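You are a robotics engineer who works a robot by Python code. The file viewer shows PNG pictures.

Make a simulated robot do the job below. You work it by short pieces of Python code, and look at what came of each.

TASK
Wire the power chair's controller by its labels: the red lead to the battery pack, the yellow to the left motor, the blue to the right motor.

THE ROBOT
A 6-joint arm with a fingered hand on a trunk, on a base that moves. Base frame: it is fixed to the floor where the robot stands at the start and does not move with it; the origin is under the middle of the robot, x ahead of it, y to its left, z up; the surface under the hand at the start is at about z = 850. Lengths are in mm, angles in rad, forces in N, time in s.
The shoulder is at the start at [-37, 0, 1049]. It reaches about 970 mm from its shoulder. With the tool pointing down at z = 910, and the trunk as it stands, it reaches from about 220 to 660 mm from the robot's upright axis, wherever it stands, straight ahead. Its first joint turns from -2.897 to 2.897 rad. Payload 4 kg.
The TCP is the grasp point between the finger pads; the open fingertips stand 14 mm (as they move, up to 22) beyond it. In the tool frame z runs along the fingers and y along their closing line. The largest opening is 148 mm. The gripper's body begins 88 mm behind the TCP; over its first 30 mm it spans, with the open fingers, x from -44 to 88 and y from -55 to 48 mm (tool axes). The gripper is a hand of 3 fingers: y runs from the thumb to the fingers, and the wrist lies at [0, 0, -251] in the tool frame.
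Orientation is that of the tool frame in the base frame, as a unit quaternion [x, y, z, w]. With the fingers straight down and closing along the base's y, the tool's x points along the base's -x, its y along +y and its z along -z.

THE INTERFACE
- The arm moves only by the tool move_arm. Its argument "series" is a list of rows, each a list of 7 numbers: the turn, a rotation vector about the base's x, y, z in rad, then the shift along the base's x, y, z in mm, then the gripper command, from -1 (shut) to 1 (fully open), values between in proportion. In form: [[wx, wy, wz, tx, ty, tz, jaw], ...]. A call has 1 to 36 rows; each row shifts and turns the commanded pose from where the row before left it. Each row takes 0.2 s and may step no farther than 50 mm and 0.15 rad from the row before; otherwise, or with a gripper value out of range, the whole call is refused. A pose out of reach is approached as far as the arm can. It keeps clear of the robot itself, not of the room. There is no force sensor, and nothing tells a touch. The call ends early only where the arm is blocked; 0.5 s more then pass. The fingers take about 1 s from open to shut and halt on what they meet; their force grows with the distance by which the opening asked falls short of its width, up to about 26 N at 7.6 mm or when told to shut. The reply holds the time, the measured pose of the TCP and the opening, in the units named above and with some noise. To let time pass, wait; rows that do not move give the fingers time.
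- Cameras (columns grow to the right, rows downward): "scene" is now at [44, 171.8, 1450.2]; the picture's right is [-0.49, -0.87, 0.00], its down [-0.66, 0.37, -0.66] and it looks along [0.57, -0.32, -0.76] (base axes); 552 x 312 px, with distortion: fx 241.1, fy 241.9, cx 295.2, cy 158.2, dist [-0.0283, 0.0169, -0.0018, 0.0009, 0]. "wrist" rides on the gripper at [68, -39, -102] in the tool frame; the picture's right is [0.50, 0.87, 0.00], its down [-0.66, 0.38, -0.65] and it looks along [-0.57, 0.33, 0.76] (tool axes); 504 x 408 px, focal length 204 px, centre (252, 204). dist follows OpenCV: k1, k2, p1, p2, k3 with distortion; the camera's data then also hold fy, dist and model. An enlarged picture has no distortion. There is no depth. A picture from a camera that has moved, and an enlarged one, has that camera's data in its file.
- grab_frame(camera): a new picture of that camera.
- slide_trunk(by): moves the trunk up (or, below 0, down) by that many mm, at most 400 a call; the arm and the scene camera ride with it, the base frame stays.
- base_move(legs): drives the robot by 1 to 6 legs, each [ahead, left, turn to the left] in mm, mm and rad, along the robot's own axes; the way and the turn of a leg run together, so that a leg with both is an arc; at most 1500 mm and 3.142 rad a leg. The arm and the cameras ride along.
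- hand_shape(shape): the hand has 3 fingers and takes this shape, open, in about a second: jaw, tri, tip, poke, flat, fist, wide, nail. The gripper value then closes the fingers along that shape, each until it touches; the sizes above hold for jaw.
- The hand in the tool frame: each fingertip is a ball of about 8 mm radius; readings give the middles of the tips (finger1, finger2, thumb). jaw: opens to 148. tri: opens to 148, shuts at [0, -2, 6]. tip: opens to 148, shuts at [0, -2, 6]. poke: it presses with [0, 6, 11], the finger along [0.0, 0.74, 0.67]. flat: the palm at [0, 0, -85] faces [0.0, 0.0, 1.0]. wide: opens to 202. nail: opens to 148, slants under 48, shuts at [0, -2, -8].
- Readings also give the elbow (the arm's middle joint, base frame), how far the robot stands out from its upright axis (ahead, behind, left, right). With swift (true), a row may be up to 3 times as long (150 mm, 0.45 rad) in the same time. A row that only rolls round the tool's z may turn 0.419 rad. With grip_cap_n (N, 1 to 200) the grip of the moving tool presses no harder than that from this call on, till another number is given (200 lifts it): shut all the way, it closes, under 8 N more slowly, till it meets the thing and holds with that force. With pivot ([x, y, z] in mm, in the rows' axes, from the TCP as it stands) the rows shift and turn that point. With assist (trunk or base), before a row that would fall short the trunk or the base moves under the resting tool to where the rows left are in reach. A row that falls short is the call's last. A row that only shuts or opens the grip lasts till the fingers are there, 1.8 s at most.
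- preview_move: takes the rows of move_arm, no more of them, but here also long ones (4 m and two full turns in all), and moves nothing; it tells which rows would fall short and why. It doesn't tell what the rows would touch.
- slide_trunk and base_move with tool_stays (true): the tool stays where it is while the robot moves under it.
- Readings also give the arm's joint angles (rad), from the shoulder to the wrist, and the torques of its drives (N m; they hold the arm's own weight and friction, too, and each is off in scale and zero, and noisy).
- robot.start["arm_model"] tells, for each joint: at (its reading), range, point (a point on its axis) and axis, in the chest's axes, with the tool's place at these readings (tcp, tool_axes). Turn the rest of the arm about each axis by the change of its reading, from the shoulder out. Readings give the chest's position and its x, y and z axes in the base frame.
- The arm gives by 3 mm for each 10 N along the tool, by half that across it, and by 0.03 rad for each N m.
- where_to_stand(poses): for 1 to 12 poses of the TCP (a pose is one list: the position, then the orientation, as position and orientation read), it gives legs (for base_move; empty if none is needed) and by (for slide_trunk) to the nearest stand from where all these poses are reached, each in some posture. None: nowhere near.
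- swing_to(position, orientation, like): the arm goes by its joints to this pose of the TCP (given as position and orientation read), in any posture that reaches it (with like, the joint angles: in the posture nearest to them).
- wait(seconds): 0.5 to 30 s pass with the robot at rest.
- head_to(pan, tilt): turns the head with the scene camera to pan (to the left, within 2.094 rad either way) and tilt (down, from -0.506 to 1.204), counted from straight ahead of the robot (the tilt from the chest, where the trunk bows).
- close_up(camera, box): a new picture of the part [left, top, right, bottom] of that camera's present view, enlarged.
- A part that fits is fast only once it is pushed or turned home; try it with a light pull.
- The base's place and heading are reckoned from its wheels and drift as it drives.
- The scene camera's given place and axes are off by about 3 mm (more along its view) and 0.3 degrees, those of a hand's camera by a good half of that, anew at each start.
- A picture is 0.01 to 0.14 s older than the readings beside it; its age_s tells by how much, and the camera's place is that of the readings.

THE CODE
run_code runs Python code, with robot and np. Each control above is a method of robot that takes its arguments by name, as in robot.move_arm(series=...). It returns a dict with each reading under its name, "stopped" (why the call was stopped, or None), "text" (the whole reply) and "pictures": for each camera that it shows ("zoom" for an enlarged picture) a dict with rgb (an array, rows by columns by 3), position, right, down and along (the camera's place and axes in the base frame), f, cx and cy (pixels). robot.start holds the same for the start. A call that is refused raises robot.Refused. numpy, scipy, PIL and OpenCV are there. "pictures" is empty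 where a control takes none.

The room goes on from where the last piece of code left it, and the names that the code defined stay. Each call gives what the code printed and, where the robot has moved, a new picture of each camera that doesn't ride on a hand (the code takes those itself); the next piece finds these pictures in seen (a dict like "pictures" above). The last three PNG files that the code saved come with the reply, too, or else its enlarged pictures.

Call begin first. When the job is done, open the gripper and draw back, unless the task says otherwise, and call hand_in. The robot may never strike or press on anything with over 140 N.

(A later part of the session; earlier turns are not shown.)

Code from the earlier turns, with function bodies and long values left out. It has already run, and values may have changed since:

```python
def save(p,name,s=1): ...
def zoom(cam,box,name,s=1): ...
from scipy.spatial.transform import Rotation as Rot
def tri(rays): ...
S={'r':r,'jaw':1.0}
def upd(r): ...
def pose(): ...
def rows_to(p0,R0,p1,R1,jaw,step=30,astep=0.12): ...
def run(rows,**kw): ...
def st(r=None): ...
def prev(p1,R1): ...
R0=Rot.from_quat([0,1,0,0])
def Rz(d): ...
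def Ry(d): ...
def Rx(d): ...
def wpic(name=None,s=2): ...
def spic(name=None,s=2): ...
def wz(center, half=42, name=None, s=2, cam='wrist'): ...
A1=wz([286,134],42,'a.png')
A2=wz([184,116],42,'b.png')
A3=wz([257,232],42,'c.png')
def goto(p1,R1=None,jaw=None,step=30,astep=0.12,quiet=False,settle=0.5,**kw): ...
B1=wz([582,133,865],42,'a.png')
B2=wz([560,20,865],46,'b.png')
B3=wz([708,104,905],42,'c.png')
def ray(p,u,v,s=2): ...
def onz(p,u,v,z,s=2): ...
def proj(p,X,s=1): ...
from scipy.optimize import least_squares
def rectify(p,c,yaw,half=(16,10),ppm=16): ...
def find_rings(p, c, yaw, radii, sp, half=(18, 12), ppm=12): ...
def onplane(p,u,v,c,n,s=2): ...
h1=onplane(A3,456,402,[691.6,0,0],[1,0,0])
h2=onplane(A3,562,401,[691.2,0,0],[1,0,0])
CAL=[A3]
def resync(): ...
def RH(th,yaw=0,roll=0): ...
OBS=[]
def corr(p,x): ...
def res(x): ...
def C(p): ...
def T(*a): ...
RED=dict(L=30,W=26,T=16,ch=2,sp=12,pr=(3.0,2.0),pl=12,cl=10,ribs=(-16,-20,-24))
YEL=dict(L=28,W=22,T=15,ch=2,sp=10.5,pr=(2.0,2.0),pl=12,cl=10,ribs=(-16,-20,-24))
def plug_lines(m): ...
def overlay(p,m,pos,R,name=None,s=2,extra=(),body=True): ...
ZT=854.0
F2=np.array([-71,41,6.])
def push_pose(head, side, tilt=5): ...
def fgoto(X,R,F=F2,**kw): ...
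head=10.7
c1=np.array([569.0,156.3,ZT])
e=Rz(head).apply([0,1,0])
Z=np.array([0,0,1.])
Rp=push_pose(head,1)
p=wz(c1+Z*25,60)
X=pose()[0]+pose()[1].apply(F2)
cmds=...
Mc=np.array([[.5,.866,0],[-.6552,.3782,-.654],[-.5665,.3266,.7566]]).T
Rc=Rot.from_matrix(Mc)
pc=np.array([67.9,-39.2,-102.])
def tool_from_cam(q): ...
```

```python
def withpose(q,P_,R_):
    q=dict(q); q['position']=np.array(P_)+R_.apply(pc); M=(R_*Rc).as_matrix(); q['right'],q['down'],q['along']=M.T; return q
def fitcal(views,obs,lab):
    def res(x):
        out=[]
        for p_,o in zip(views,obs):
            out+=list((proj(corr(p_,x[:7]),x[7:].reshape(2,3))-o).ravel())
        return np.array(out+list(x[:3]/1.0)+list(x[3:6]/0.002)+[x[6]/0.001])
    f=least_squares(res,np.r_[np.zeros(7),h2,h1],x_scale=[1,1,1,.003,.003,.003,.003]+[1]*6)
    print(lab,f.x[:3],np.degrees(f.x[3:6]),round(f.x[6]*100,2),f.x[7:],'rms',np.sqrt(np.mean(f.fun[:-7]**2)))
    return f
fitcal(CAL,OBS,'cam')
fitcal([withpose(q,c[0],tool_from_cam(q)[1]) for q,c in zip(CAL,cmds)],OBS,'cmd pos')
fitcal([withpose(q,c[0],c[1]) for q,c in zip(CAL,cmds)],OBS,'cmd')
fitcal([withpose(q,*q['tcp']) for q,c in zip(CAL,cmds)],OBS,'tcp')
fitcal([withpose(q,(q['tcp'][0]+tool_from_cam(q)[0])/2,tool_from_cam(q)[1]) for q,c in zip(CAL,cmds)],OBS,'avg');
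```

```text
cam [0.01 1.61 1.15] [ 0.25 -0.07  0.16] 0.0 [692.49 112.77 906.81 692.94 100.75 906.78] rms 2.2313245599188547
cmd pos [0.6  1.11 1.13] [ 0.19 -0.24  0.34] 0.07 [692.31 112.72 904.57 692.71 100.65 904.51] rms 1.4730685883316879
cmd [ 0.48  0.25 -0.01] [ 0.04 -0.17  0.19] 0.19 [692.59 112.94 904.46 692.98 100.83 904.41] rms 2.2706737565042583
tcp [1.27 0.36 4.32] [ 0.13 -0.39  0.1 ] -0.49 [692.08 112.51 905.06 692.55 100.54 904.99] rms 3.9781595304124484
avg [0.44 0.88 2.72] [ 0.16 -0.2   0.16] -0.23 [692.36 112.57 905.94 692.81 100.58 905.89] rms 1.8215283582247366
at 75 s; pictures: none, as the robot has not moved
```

```python
f=fitcal([withpose(q,c[0],tool_from_cam(q)[1]) for q,c in zip(CAL,cmds)],OBS,'cmd pos'); XC=f.x[:7].copy()
def C(q,src='cmd'):
    if q.get('corrected') or 'dist' in q: return q
    a,b=tool_from_cam(q)
    P_=q['cmd'][0] if (src=='cmd' and 'cmd' in q) else a-np.array([1.0,0,1.3])
    q=corr(withpose(q,P_,b),XC); q['corrected']=True; q['tool']=(np.array(P_,float),b); return q
def wz(center,half=42,name=None,s=2,cam='wrist'):
    p=robot.grab_frame(camera=cam)['pictures'][cam]
    c=np.array(center,float)
    if len(c)==3: c=proj(p,c)[0]
    H,W=p['rgb'].shape[:2]; hh=half*H/W
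    c[0]=np.clip(c[0],half,W-half);c[1]=np.clip(c[1],hh,H-hh)
    z=robot.close_up(camera=cam,box=[int(round(v)) for v in [c[0]-half,c[1]-hh,c[0]+half,c[1]+hh]])['pictures']['zoom']
    z['tcp']=pose(); z['cmd']=(S['cp'].copy(),S['cR'])
    if cam=='scene': z['corrected']=True
    if name: save(z,name,s)
    return z
for q in (A1,A2,A3): q['cmd']=cmds[0]
for q in (B1,B2,B3): q['cmd']=([540,-20,1000],None)
p['cmd']=cmds[-1]
for nm,a in [('r2 thick tip',[(A1,326,727),(B1,343,512),(p,739,589)]),('r2 cone',[(A1,245,178),(B1,592,195),(p,350,556)]),('r1 tip',[(A1,732,657),(B1,583,615),(p,761,354)]),('r1 thin tip',[(B1,563,549),(p,752,293)]),('r1 cone',[(A1,703,84),(B1,843,322),(p,324,325)]),
 ('r1 rib3 top R',[(A1,832,380),(B1,793,531),(p,518,352)]),
 ('yn up',[(A2,720,172),(B2,857,420)]),('yn lo',[(A2,742,137),(B2,842,378)]),('yf up',[(A2,816,640),(B2,630,658)]),('yf lo',[(A2,833,600),(B2,622,613)])]:
    print(nm,*T(*a))
print(proj(C(p),S['cp']+S['cR'].apply(F2),2))
```

```text
cmd pos [0.6  1.11 1.13] [ 0.19 -0.24  0.34] 0.07 [692.31 112.72 904.57 692.71 100.65 904.51] rms 1.4730685883316879
r2 thick tip [603.5  122.23 870.86] [0.64 1.17 1.27]
r2 cone [552.95 112.43 864.14] [0.9  1.24 1.28]
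r1 tip [595.96 161.46 870.84] [0.63 1.1  1.2 ]
r1 thin tip [595.86 160.79 858.39] [0.75 0.75]
r1 cone [545.16 151.65 864.67] [0.81 1.31 1.36]
r1 rib3 top R [566.1  163.26 878.23] [1.11 1.1  0.67]
yn up [535.02  50.35 866.1 ] [0.26 0.26]
yn lo [534.82  50.28 855.49] [0.39 0.39]
yf up [574.89  52.76 866.01] [0.33 0.33]
yf lo [575.04  52.69 855.49] [0.19 0.19]
[[538.12 692.9 ]]
at 75 s; pictures: none, as the robot has not moved
```

```python
ZT=851.0; c1=np.array([568.3,156.3,ZT])
fgoto(c1-19.8*e+Z*25,Rp,step=8)
wz(c1+Z*15,60,'a.png')
fgoto(c1-8*e+Z*27,Rp,step=3)
wz(c1+Z*15,60,'b.png')
fgoto(c1+5*e+Z*31,Rp,step=3)
wz(c1+Z*15,60,'c.png');
```

```text
at [559.7 217.8 888.3] err [ 2.8   1.22 -0.82] [ 0.16 -0.16  0.3 ] j [-0.379, 0.431, 0.0, 0.995, -0.003, 1.468, 0.698] w 146.9
at [555.8 228.2 890.2] err [ 1.09  0.02 -0.92] [ 0.16 -0.16  0.3 ] j [-0.401, 0.438, 0.0, 0.979, -0.009, 1.477, 0.719] w 146.9
at [554.  241.6 893.5] err [ 1.7   0.65 -1.62] [ 0.16 -0.16  0.3 ] j [-0.426, 0.45, 0.0, 0.951, -0.014, 1.494, 0.744] w 146.9
at 80 s; pictures: scene, a.png, b.png, c.png
```

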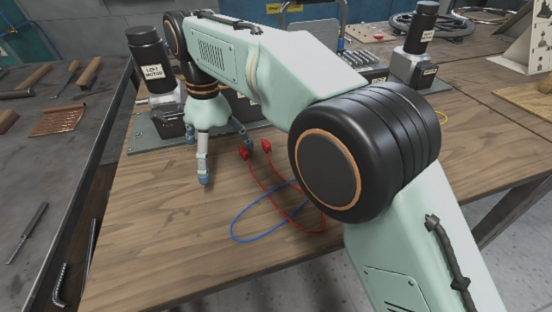

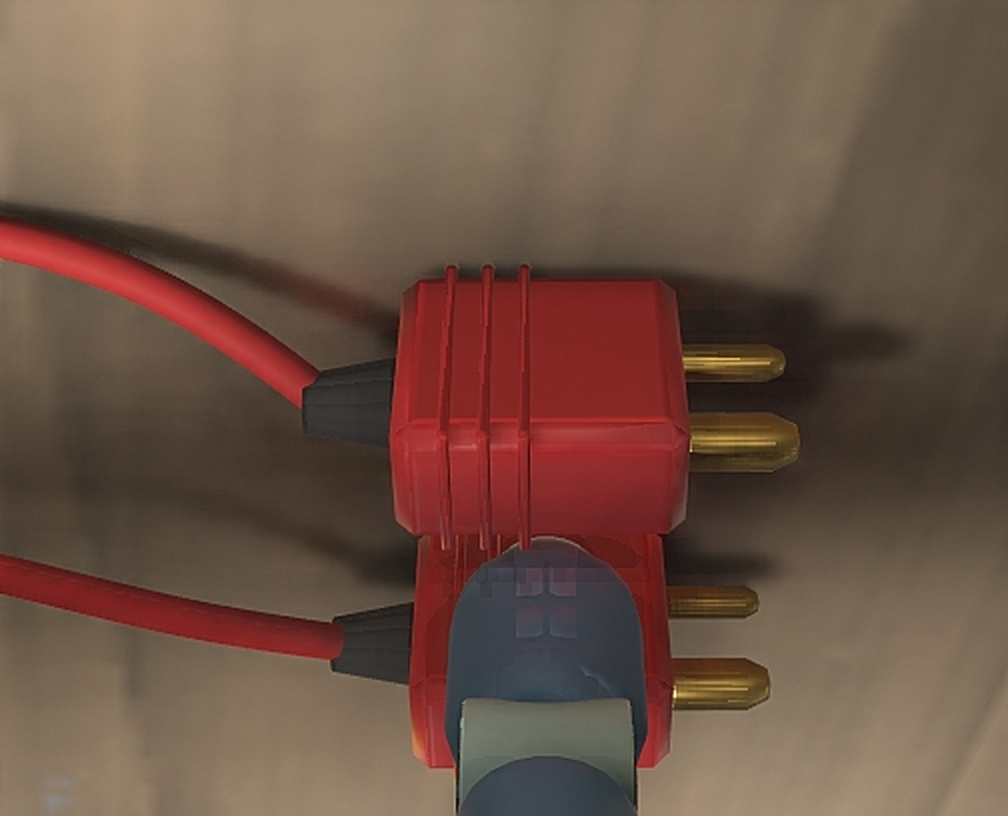

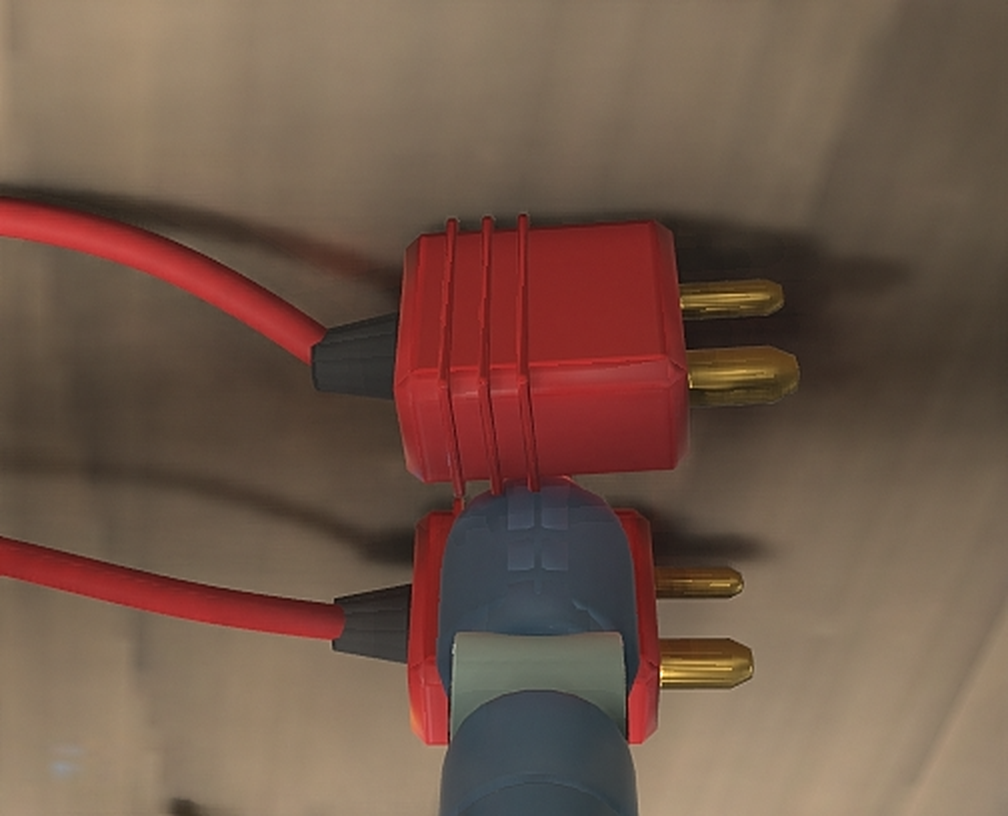

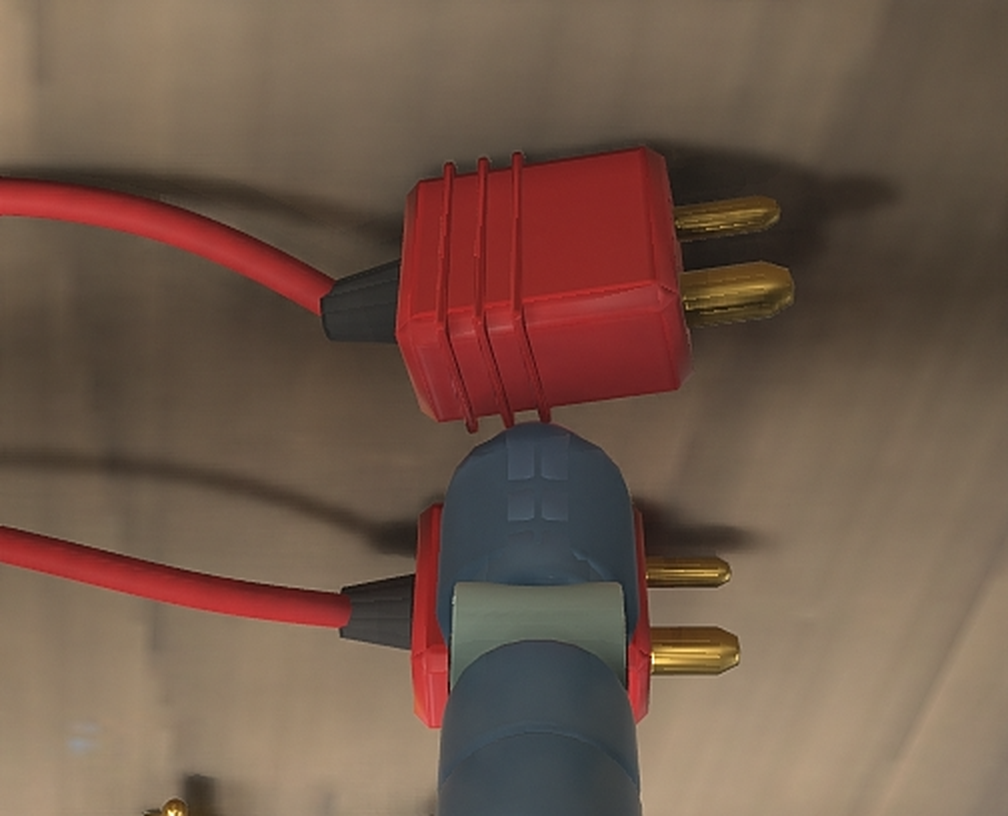

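```python
p=wz(c1+Z*15,60)
tp=onz(C(p),794,286,ZT+19); tn=onz(C(p),779,211,ZT+7); cn=onz(C(p),325,317,ZT+13); print(tp,tn,cn)
def from_pts(tip,cone):
    d=(tip-cone)[:2]; h=np.degrees(np.arctan2(d[1],d[0])); c=(tip+cone)/2-Rz(h).apply([1,0,0]); print('len',np.linalg.norm(d),'head',h,'centre',c); c[2]=ZT; return c,h
c1,head=from_pts((tp+tn)/2,cn)
def path(points,R,F=F2,jaw=None):
    rows=[];p0=S['cp']
    for X in points:
        P1=np.array(X,float)-R.apply(F); rows+=rows_to(p0,S['cR'],P1,R,S['jaw'],4); p0=P1; S['cR']=R
    r=run(rows); S['cp']=p0; upd(robot.wait(seconds=0.5))
def tip_over(c,head,side,m,R,h0=None,phi=48,back=-1.0):
    e=side*Rz(head).apply([0,1,0]); c=c+Rz(head).apply([back,0,0]); T_=m['T']; h0=h0 or m['W']-5
    piv=c+e*T_/2; a=-(T_+8.5)
    pts=[piv+e*(a-3)+Z*(h0-3)]
    for ph in np.radians(np.arange(0,phi+1,6)):
        h=h0+2*ph
        pts.append(piv+e*(a*np.cos(ph)+h*np.sin(ph))+Z*(-a*np.sin(ph)+h*np.cos(ph)))
    return pts
Rp=push_pose(head,1); pts=tip_over(c1,head,1,RED,Rp)
fgoto(pts[0]+Z*14,Rp,step=6); fgoto(pts[0],Rp,step=6)
wz(c1+Z*15,60,'a.png')
path(pts[1:5],Rp); wz(c1+Z*15,60,'b.png')
path(pts[5:],Rp); p=wz(c1+Z*15,60,'c.png');
```

```text
[591.99 184.87 870.  ] [591.83 184.89 858.  ] [543.04 164.94 864.  ]
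len 52.77766937319227 head 22.197517168361284 centre [566.55 174.53 864.  ]
at [544.5 231.6 894.1] err [ 2.18  0.37 -2.02] [ 0.04 -0.1   0.17] j [-0.415, 0.417, 0.0, 1.005, -0.009, 1.489, 0.536] w 146.9
at [543.  232.6 880.5] err [ 0.68  1.37 -1.62] [ 0.04 -0.1   0.17] j [-0.414, 0.415, 0.0, 1.047, -0.009, 1.449, 0.536] w 146.9
at 87 s; pictures: scene, a.png, b.png, c.png
```

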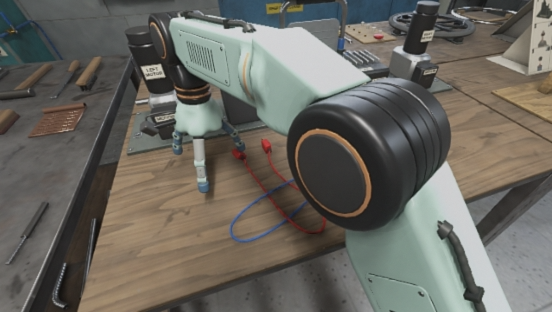

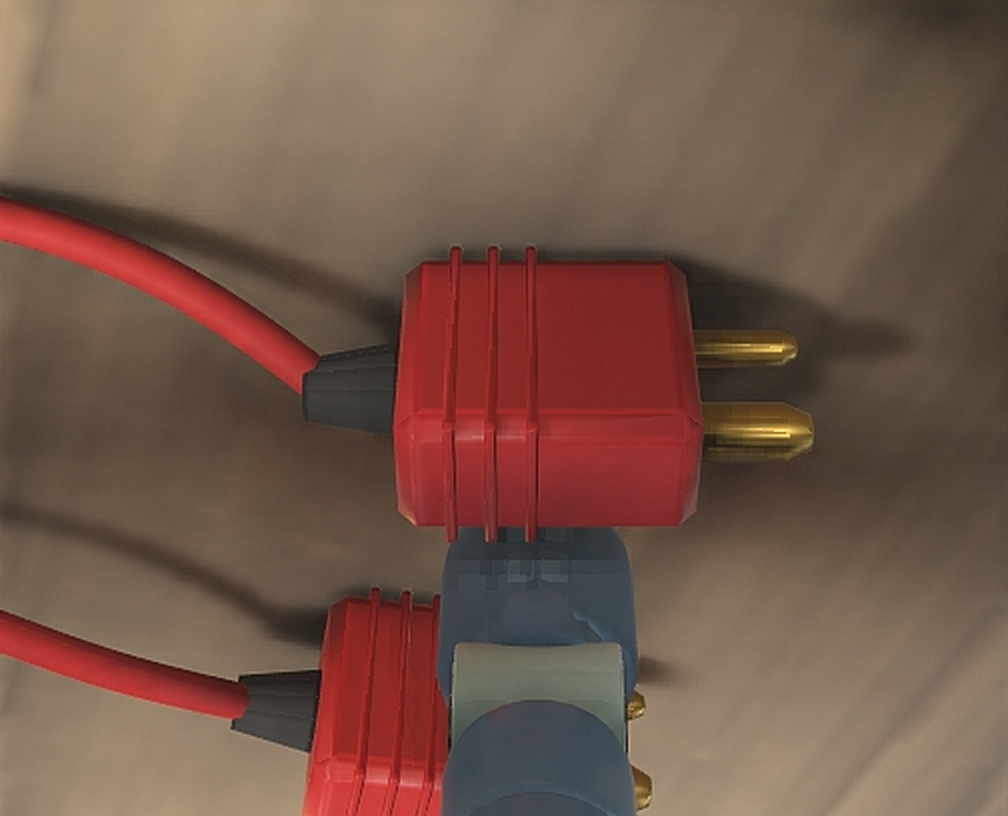

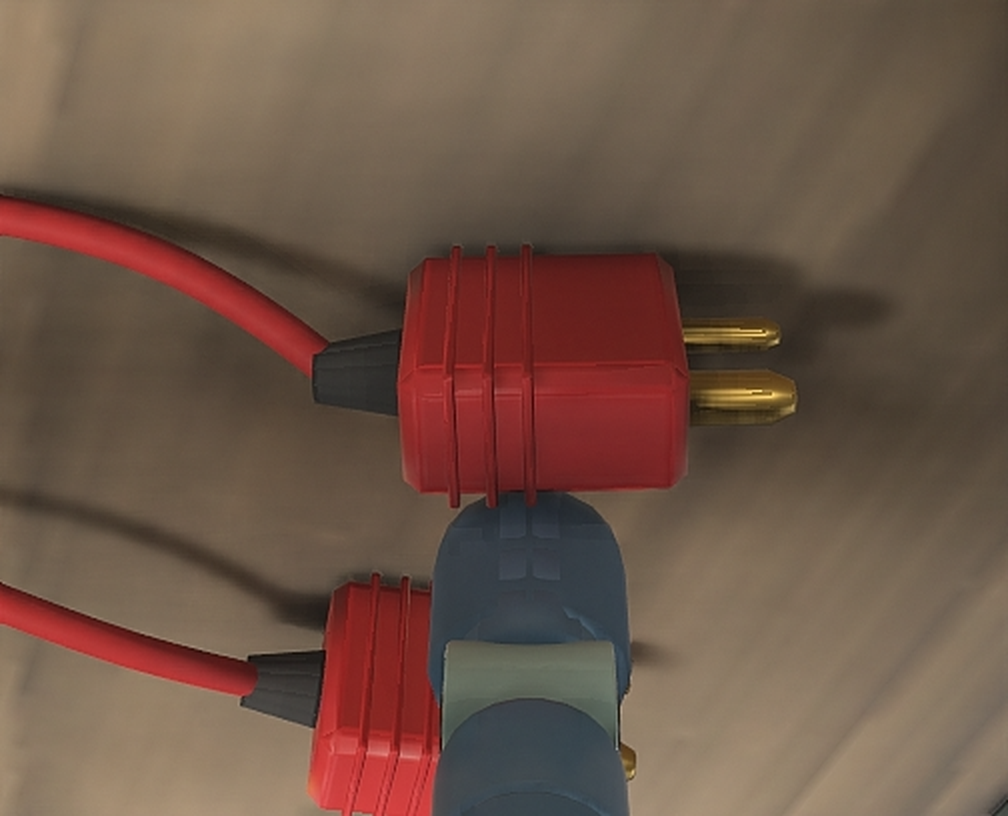

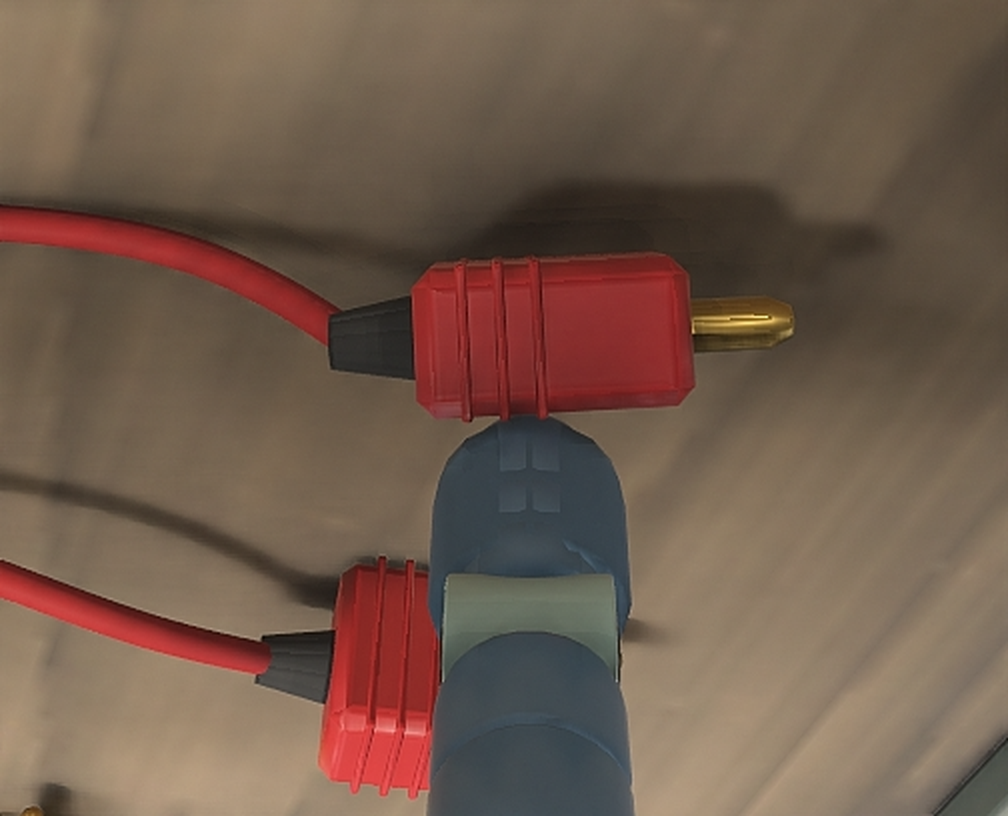

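```python
pts=tip_over(c1,head,1,RED,Rp,phi=72)
path(pts[10:12],Rp); wz(c1+Z*15,60,'a.png')
path(pts[12:],Rp); wz(c1+Z*15,60,'b.png')
goto(S['cp']+Z*25); p=wz(c1+Z*5+e*10,60,'c.png');
```

```text
at [527.3 271.9 918.7] err [ 0.95  1.51 -0.99] [ 0.12 -0.19  0.16] j [-0.503, 0.431, 0.0, 0.925, -0.03, 1.557, 0.621] w 146.9
at 90 s; pictures: scene, a.png, b.png, c.png
```

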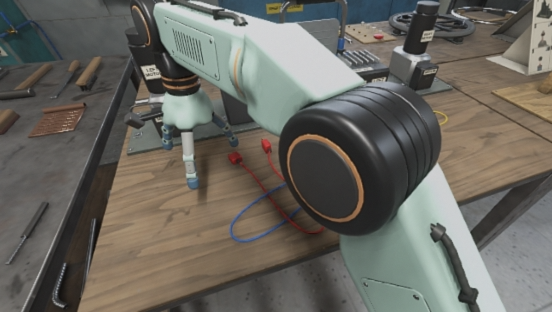

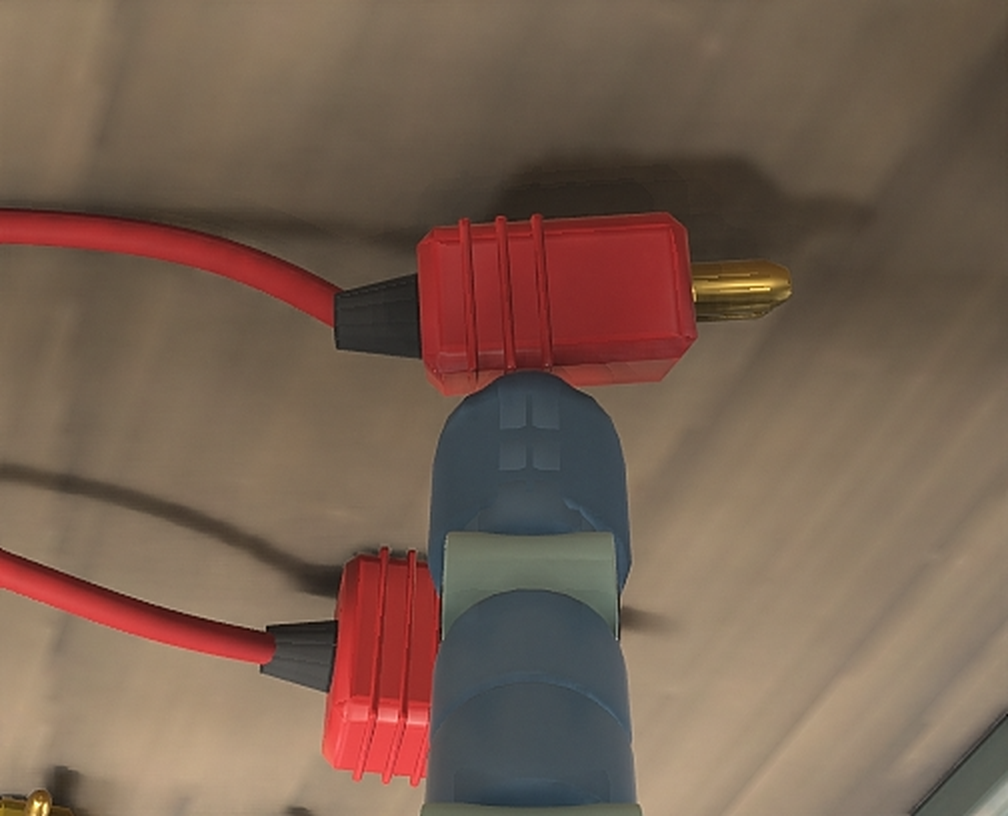

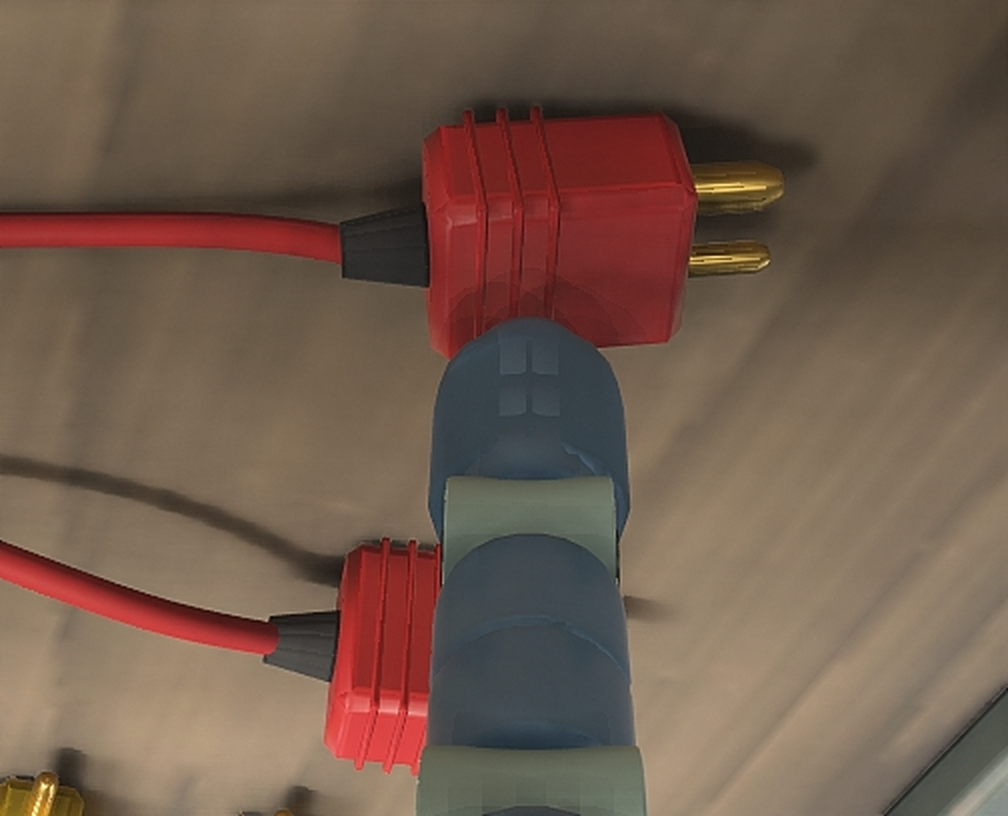

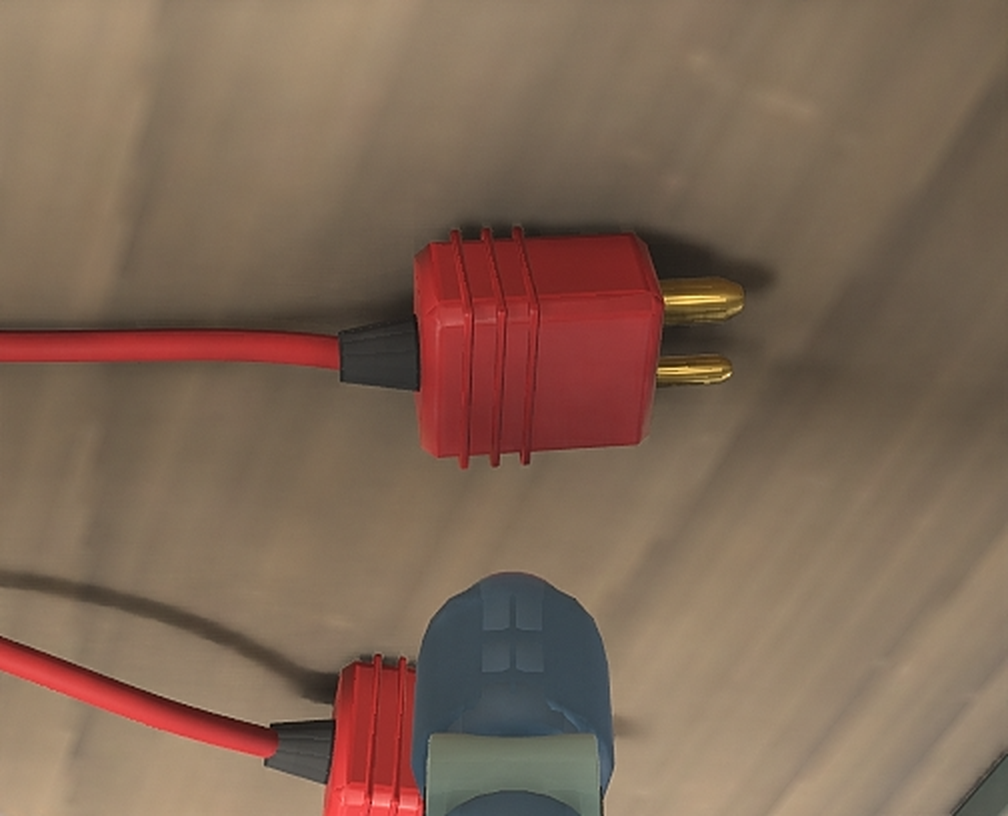

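```python
tp=onz(C(p),744,298,ZT+8); tn=onz(C(p),733,370,ZT+8); cn=onz(C(p),340,356,ZT+8); print(tp,tn,cn,np.linalg.norm(tp-tn))
c1,head=from_pts((tp+tn)/2,cn)
U1=np.array([np.cos(np.pi/6),np.sin(np.pi/6),0])
def pinch_pt(W):  # middle between the two pinching tips, tool frame
    r_=(W/2+8)/0.866; return -U1*r_/2+np.array([0,0,6.])
def jaw_for_r(r_): return float(2*(r_-8)/74-1)
TH=52
Rg=RH(TH,head); PP=pinch_pt(26)
G=c1+Rz(head).apply([-6,0,0])+Z*10.5
goto(S['cp']+Z*60,jaw=jaw_for_r(29))
print(prev(G+Z*60-Rg.apply(PP),Rg)['text'][:0])
fgoto(G+Z*60,Rg,PP)
print(S['r']['fingertips'])
p=wz(c1+Z*8,60); wpic('b.png')
overlay(p,RED,c1+Z*8+Rz(head).apply([15,0,0]),Rz(head),'a.png');
```

```text
[582.27 215.01 859.  ] [586.47 203.44 859.  ] [537.49 186.49 859.  ] 12.31179417397264
len 52.09808361541162 head 25.876463476014937 centre [560.03 197.42 859.  ]
at [527.7 270.6 979.6] err [ 1.35  0.21 -0.09] [ 0.21 -0.11  0.17] j [-0.515, 0.494, 0.0, 0.637, -0.033, 1.78, 0.627] w 74.4
every row is in reach
fingertips at the last pose, as now bent (base frame): [[583.0, 209.0, 960.0], [565.0, 165.0, 915.0], [530.0, 230.0, 911.0]]

at [559.1 195.9 934.3] err [ 2.01 -0.1  -0.45] [-0.15 -0.1  -0.21] j [-0.33, -0.099, 0.0, 1.946, 0.298, 0.169, 0.609] w 42.1
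[[24.8, 15.0, 6.1], [-25.0, 15.2, 5.8], [0.5, -28.1, 5.0]]
at 95 s; pictures: scene, b.png, a.png
```

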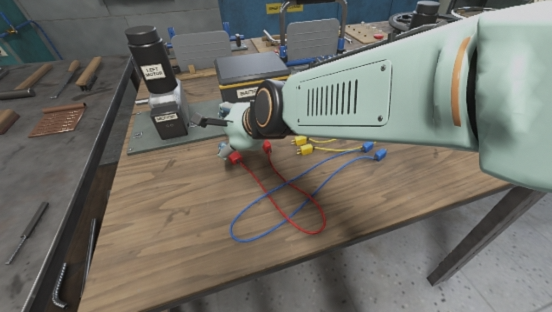

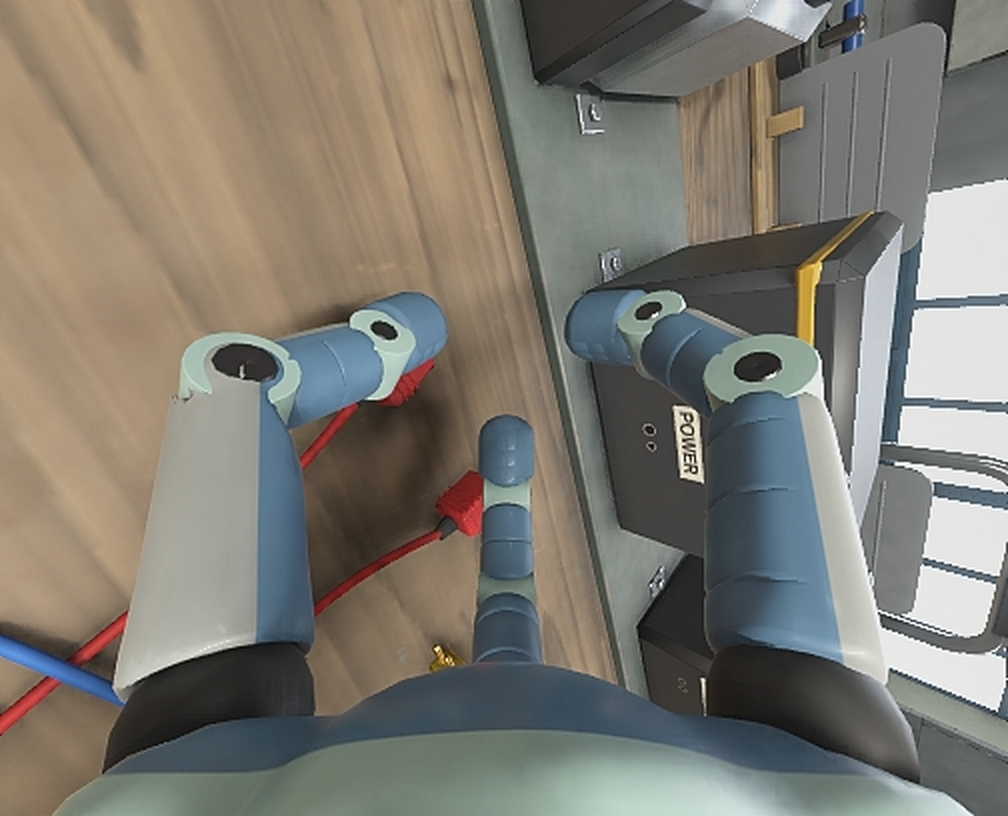

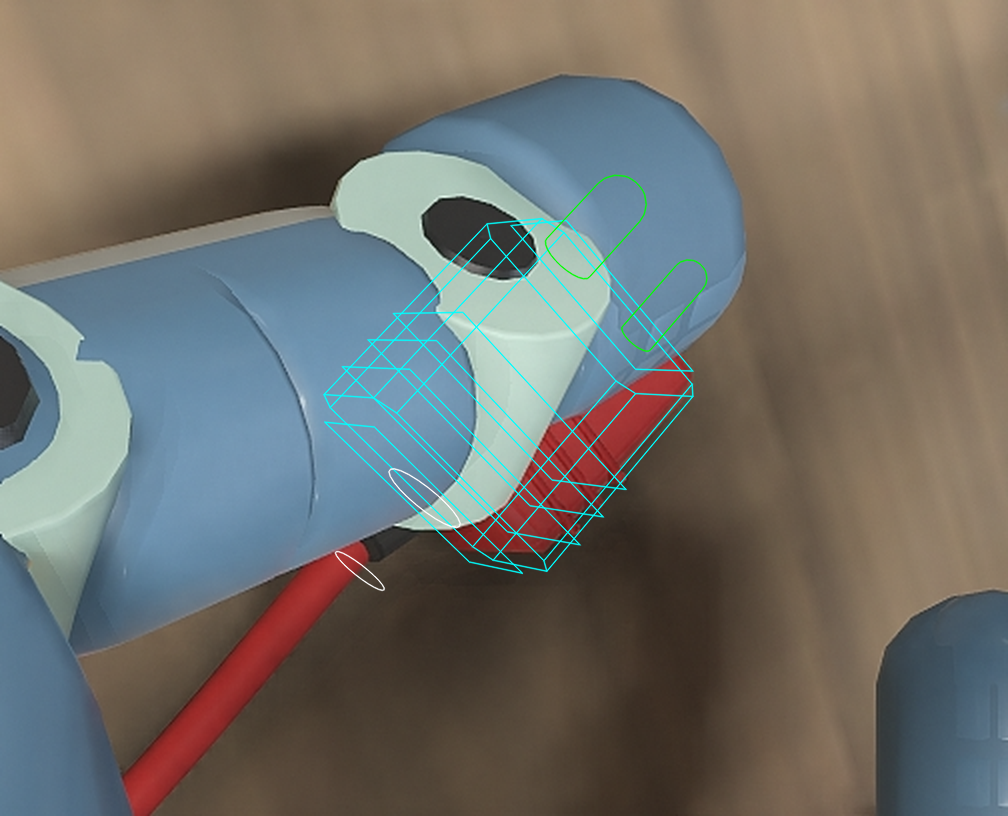

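```python
AM=robot.start['arm_model']; IDX=[0,1,3,4,5,6]
def fk_chest(q):
    P_=np.array(AM['tcp'],float); R=Rot.from_matrix(np.array(AM['tool_axes']).T)
    for i in reversed(IDX):
        r_=Rot.from_rotvec(np.array(AM['axis'][i])/np.linalg.norm(AM['axis'][i])*(q[i]-AM['at'][i])); o=np.array(AM['point'][i])
        P_=o+r_.apply(P_-o); R=r_*R
    return P_,R
def chest(r=None):
    r=r or S['r']; return np.array(r['chest position']),Rot.from_matrix(np.array(r['chest axes']).T)
def fk(q,ch=None):
    o,R=ch or chest(); P_,Rt=fk_chest(q); return o+R.apply(P_),R*Rt
def ik(P_,R,q0=None,ch=None):
    q0=np.array(q0 if q0 is not None else S['r']['joint angles'],float); ch=ch or chest()
    def res(x):
        q=q0.copy(); q[IDX]=x; a,b=fk(q,ch); return np.r_[a-P_,300*(b*R.inv()).as_rotvec()]
    lo=np.array([AM['range'][i][0] for i in IDX]);hi=np.array([AM['range'][i][1] for i in IDX])
    f=least_squares(res,np.clip(q0[IDX],lo+1e-3,hi-1e-3),bounds=(lo,hi)); q=q0.copy(); q[IDX]=f.x
    return q,np.linalg.norm(f.fun)
print(fk(S['r']['joint angles'])[0],S['cp'])
o,Rch=chest()
qs=[-0.3,0.1,0,1.5,0,0.6,1.3]
for dx,dy in [(0,0),(-80,0),(-140,0),(-80,-100),(-80,150),(-30,200)]:
    ch=(o+[dx,dy,0],Rch); print('base',dx,dy)
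    for nm,P_,R_ in [('pick',G-Rg.apply(PP),Rg),('batt',[672,106,917],RH(52,2)),('ctl',[685,-215,917],RH(52,2))]:
        print('  ',nm,*ik(np.array(P_,float),R_,qs,ch))
```

```text
[557.25 195.2  933.02] [557.09 196.   934.75]
base 0 0
   pick [-0.32 -0.03  0.    2.04  1.57  0.07 -0.67] 2.930658884791474e-13
   batt [-0.23  0.14  0.    1.66 -0.75  0.27  1.85] 1.7961144892593814e-13
   ctl [ 0.47  0.28  0.    1.46  1.02  0.54 -0.13] 2.8751960455709677e-13
base -80 0
   pick [-0.26  0.15  0.    1.77  0.9   0.15 -0.02] 4.313957756875675e-13
   batt [-0.2   0.34  0.    1.32 -0.44  0.36  1.53] 3.2617790356278487e-13
   ctl [0.41 0.5  0.   1.07 0.76 0.6  0.18] 2.0414312094195592e-12
base -140 0
   pick [-0.23  0.29  0.    1.53  0.67  0.24  0.21] 3.3564835272010816e-13
   batt [-0.18  0.54  0.    0.98 -0.29  0.5   1.35] 3.154426968930171e-13
   ctl [0.37 0.75 0.   0.58 0.54 0.76 0.46] 1.8451883289107356e-13
base -80 -100
   pick [-0.47  0.24  0.    1.64 -0.53  0.14  1.49] 2.690565466874911e-13
   batt [-0.38  0.43  0.    1.19 -0.71  0.5   1.83] 6.81380830708956e-12
   ctl [0.23 0.39 0.   1.23 0.59 0.44 0.39] 5.041407385414316e-13
base -80 150
   pick [ 0.09  0.12  0.    1.81  1.3   0.45 -0.56] 1.5371019623662848e-13
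   batt [0.1  0.32 0.   1.35 0.36 0.34 0.64] 3.390285709383222e-13
   ctl [0.63 0.9  0.   0.35 0.74 0.98 0.26] 4.31064305904966e-13
base -30 200
   pick [ 0.24  0.03  0.    1.96  1.39  0.57 -0.73] 3.3537989491255607e-13
   batt [0.22 0.21 0.   1.54 0.75 0.33 0.21] 2.866408423446851e-13
   ctl [0.74 0.79 0.   0.59 0.88 0.96 0.06] 1.2144008495405244e-12
at 95 s; pictures: none, as the robot has not moved
```

```python
fgoto(G+Z*25,Rg,PP,step=4)
p=wz(c1+Z*8,60); overlay(p,RED,c1+Z*8+Rz(head).apply([15,0,0]),Rz(head),'a.png')
fgoto(G+Z*8,Rg,PP,step=3)
p=wz(c1+Z*8,60); overlay(p,RED,c1+Z*8+Rz(head).apply([15,0,0]),Rz(head),'b.png')
q=wz(c1+Z*8,46,'c.png',cam='scene')
```

```text
at [557.  195.7 898.3] err [-0.09 -0.3  -1.45] [-0.15 -0.1  -0.21] j [-0.321, -0.059, 0.0, 2.004, 0.733, 0.086, 0.168] w 42.1
at [558.6 196.3 882.3] err [ 1.51  0.3  -0.45] [-0.44  0.03 -0.08] j [-0.319, -0.035, 0.0, 2.025, 1.197, 0.063, -0.298] w 42.1
at 99 s; pictures: scene, a.png, b.png, c.png
```

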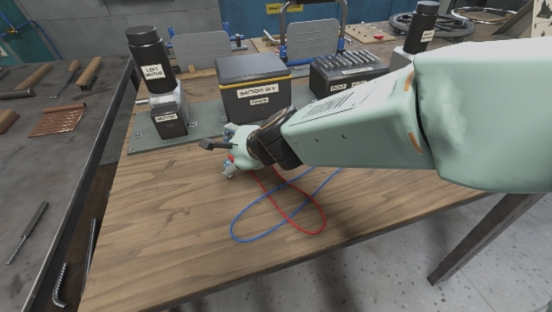

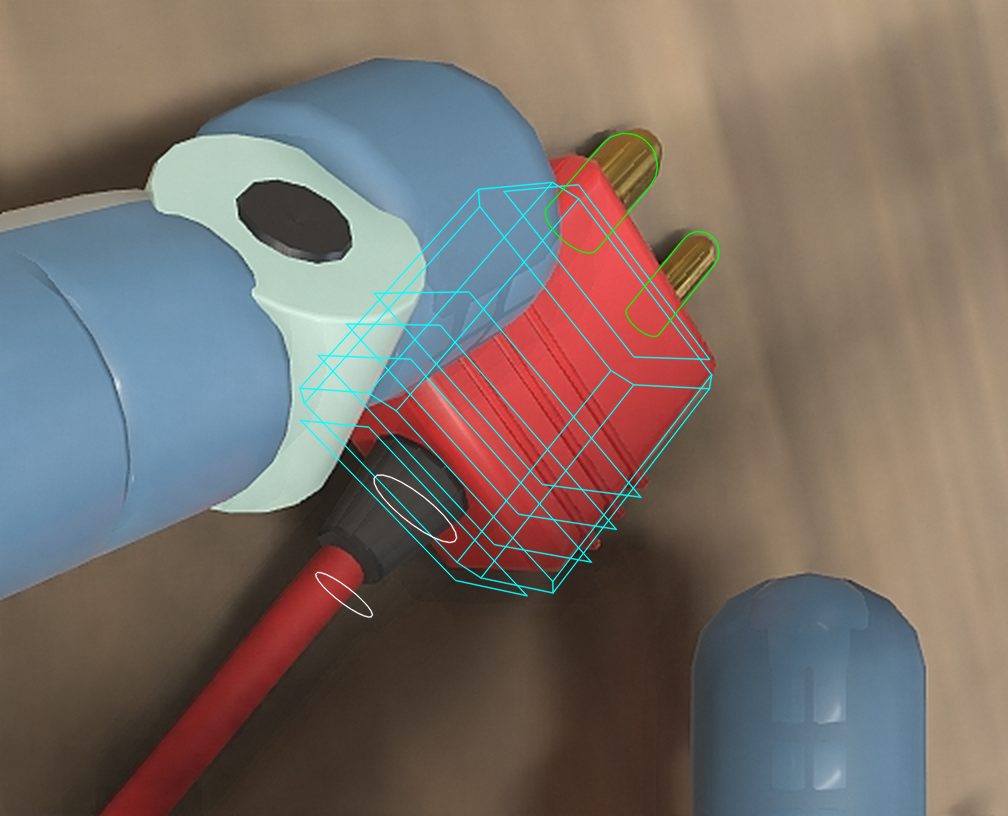

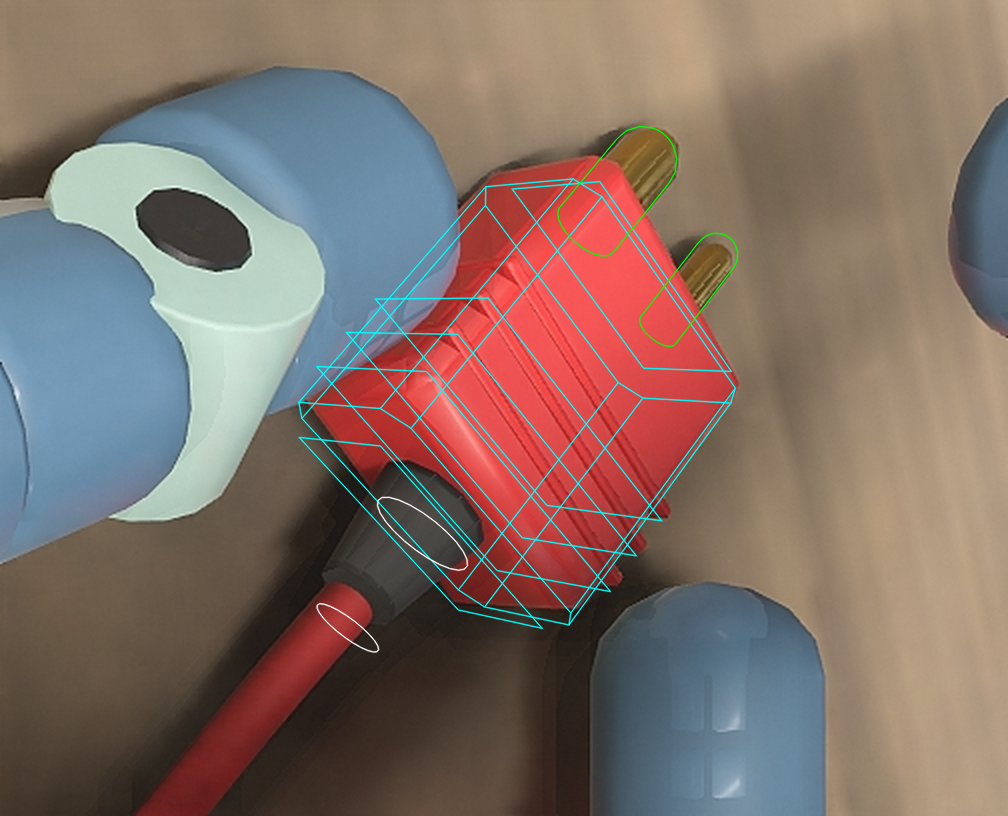

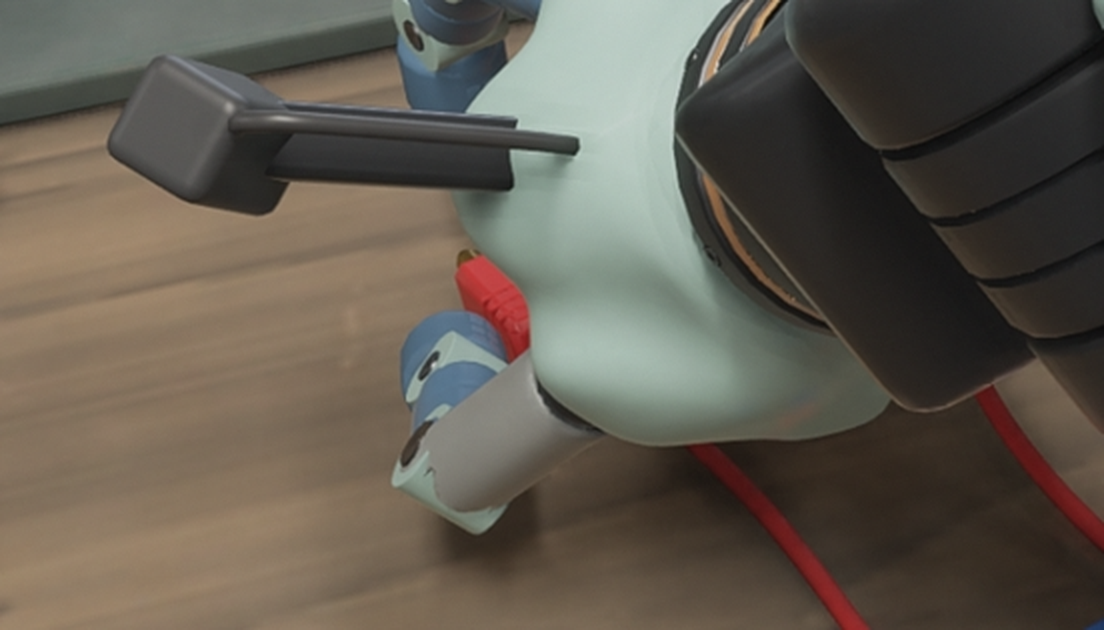

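```python
G=G+Rz(head).apply([1.5,0,0])
fgoto(G,Rg,PP,step=2)
print(S['r']['fingertips'],S['r']['joint torques'])
p0=wz(c1+Z*8,60,'a.png')
def grip(j,cap=None,n=1):
    S['jaw']=j; kw={} if cap is None else {'grip_cap_n':cap}
    r=upd(robot.move_arm(series=[[0,0,0,0,0,0,j]]*n,**kw)); r=upd(robot.wait(seconds=0.5))
    ft=np.array(r['fingertips']); print('w',r['width'],'r',np.hypot(ft[:,0],ft[:,1]),'z',ft[:,2],r['position']); return r
grip(jaw_for_r(22),8)
p1=wz(c1+Z*8,60,'b.png')
grip(jaw_for_r(19),15)
p2=wz(c1+Z*8,60,'c.png')
```

```text
at [558.6 196.7 874.9] err [0.16 0.05 0.15] [-0.12  0.09  0.07] j [-0.316, -0.021, 0.0, 2.032, 1.574, 0.063, -0.675] w 42.1
[[24.8, 15.0, 6.1], [-25.0, 15.2, 5.8], [0.5, -28.1, 5.0]] [-1.16, -8.47, -0.23, -3.43, -0.03, -0.11, -0.01]
w 27.5 r [13.74 20.9  22.1 ] z [2.6 4.9 5.6] [559.0, 196.7, 874.6]
w 24.9 r [ 4.83 19.35 20.61] z [-0.1  6.2  5.2] [559.0, 196.7, 874.6]
at 104 s; pictures: scene, a.png, b.png, c.png
```

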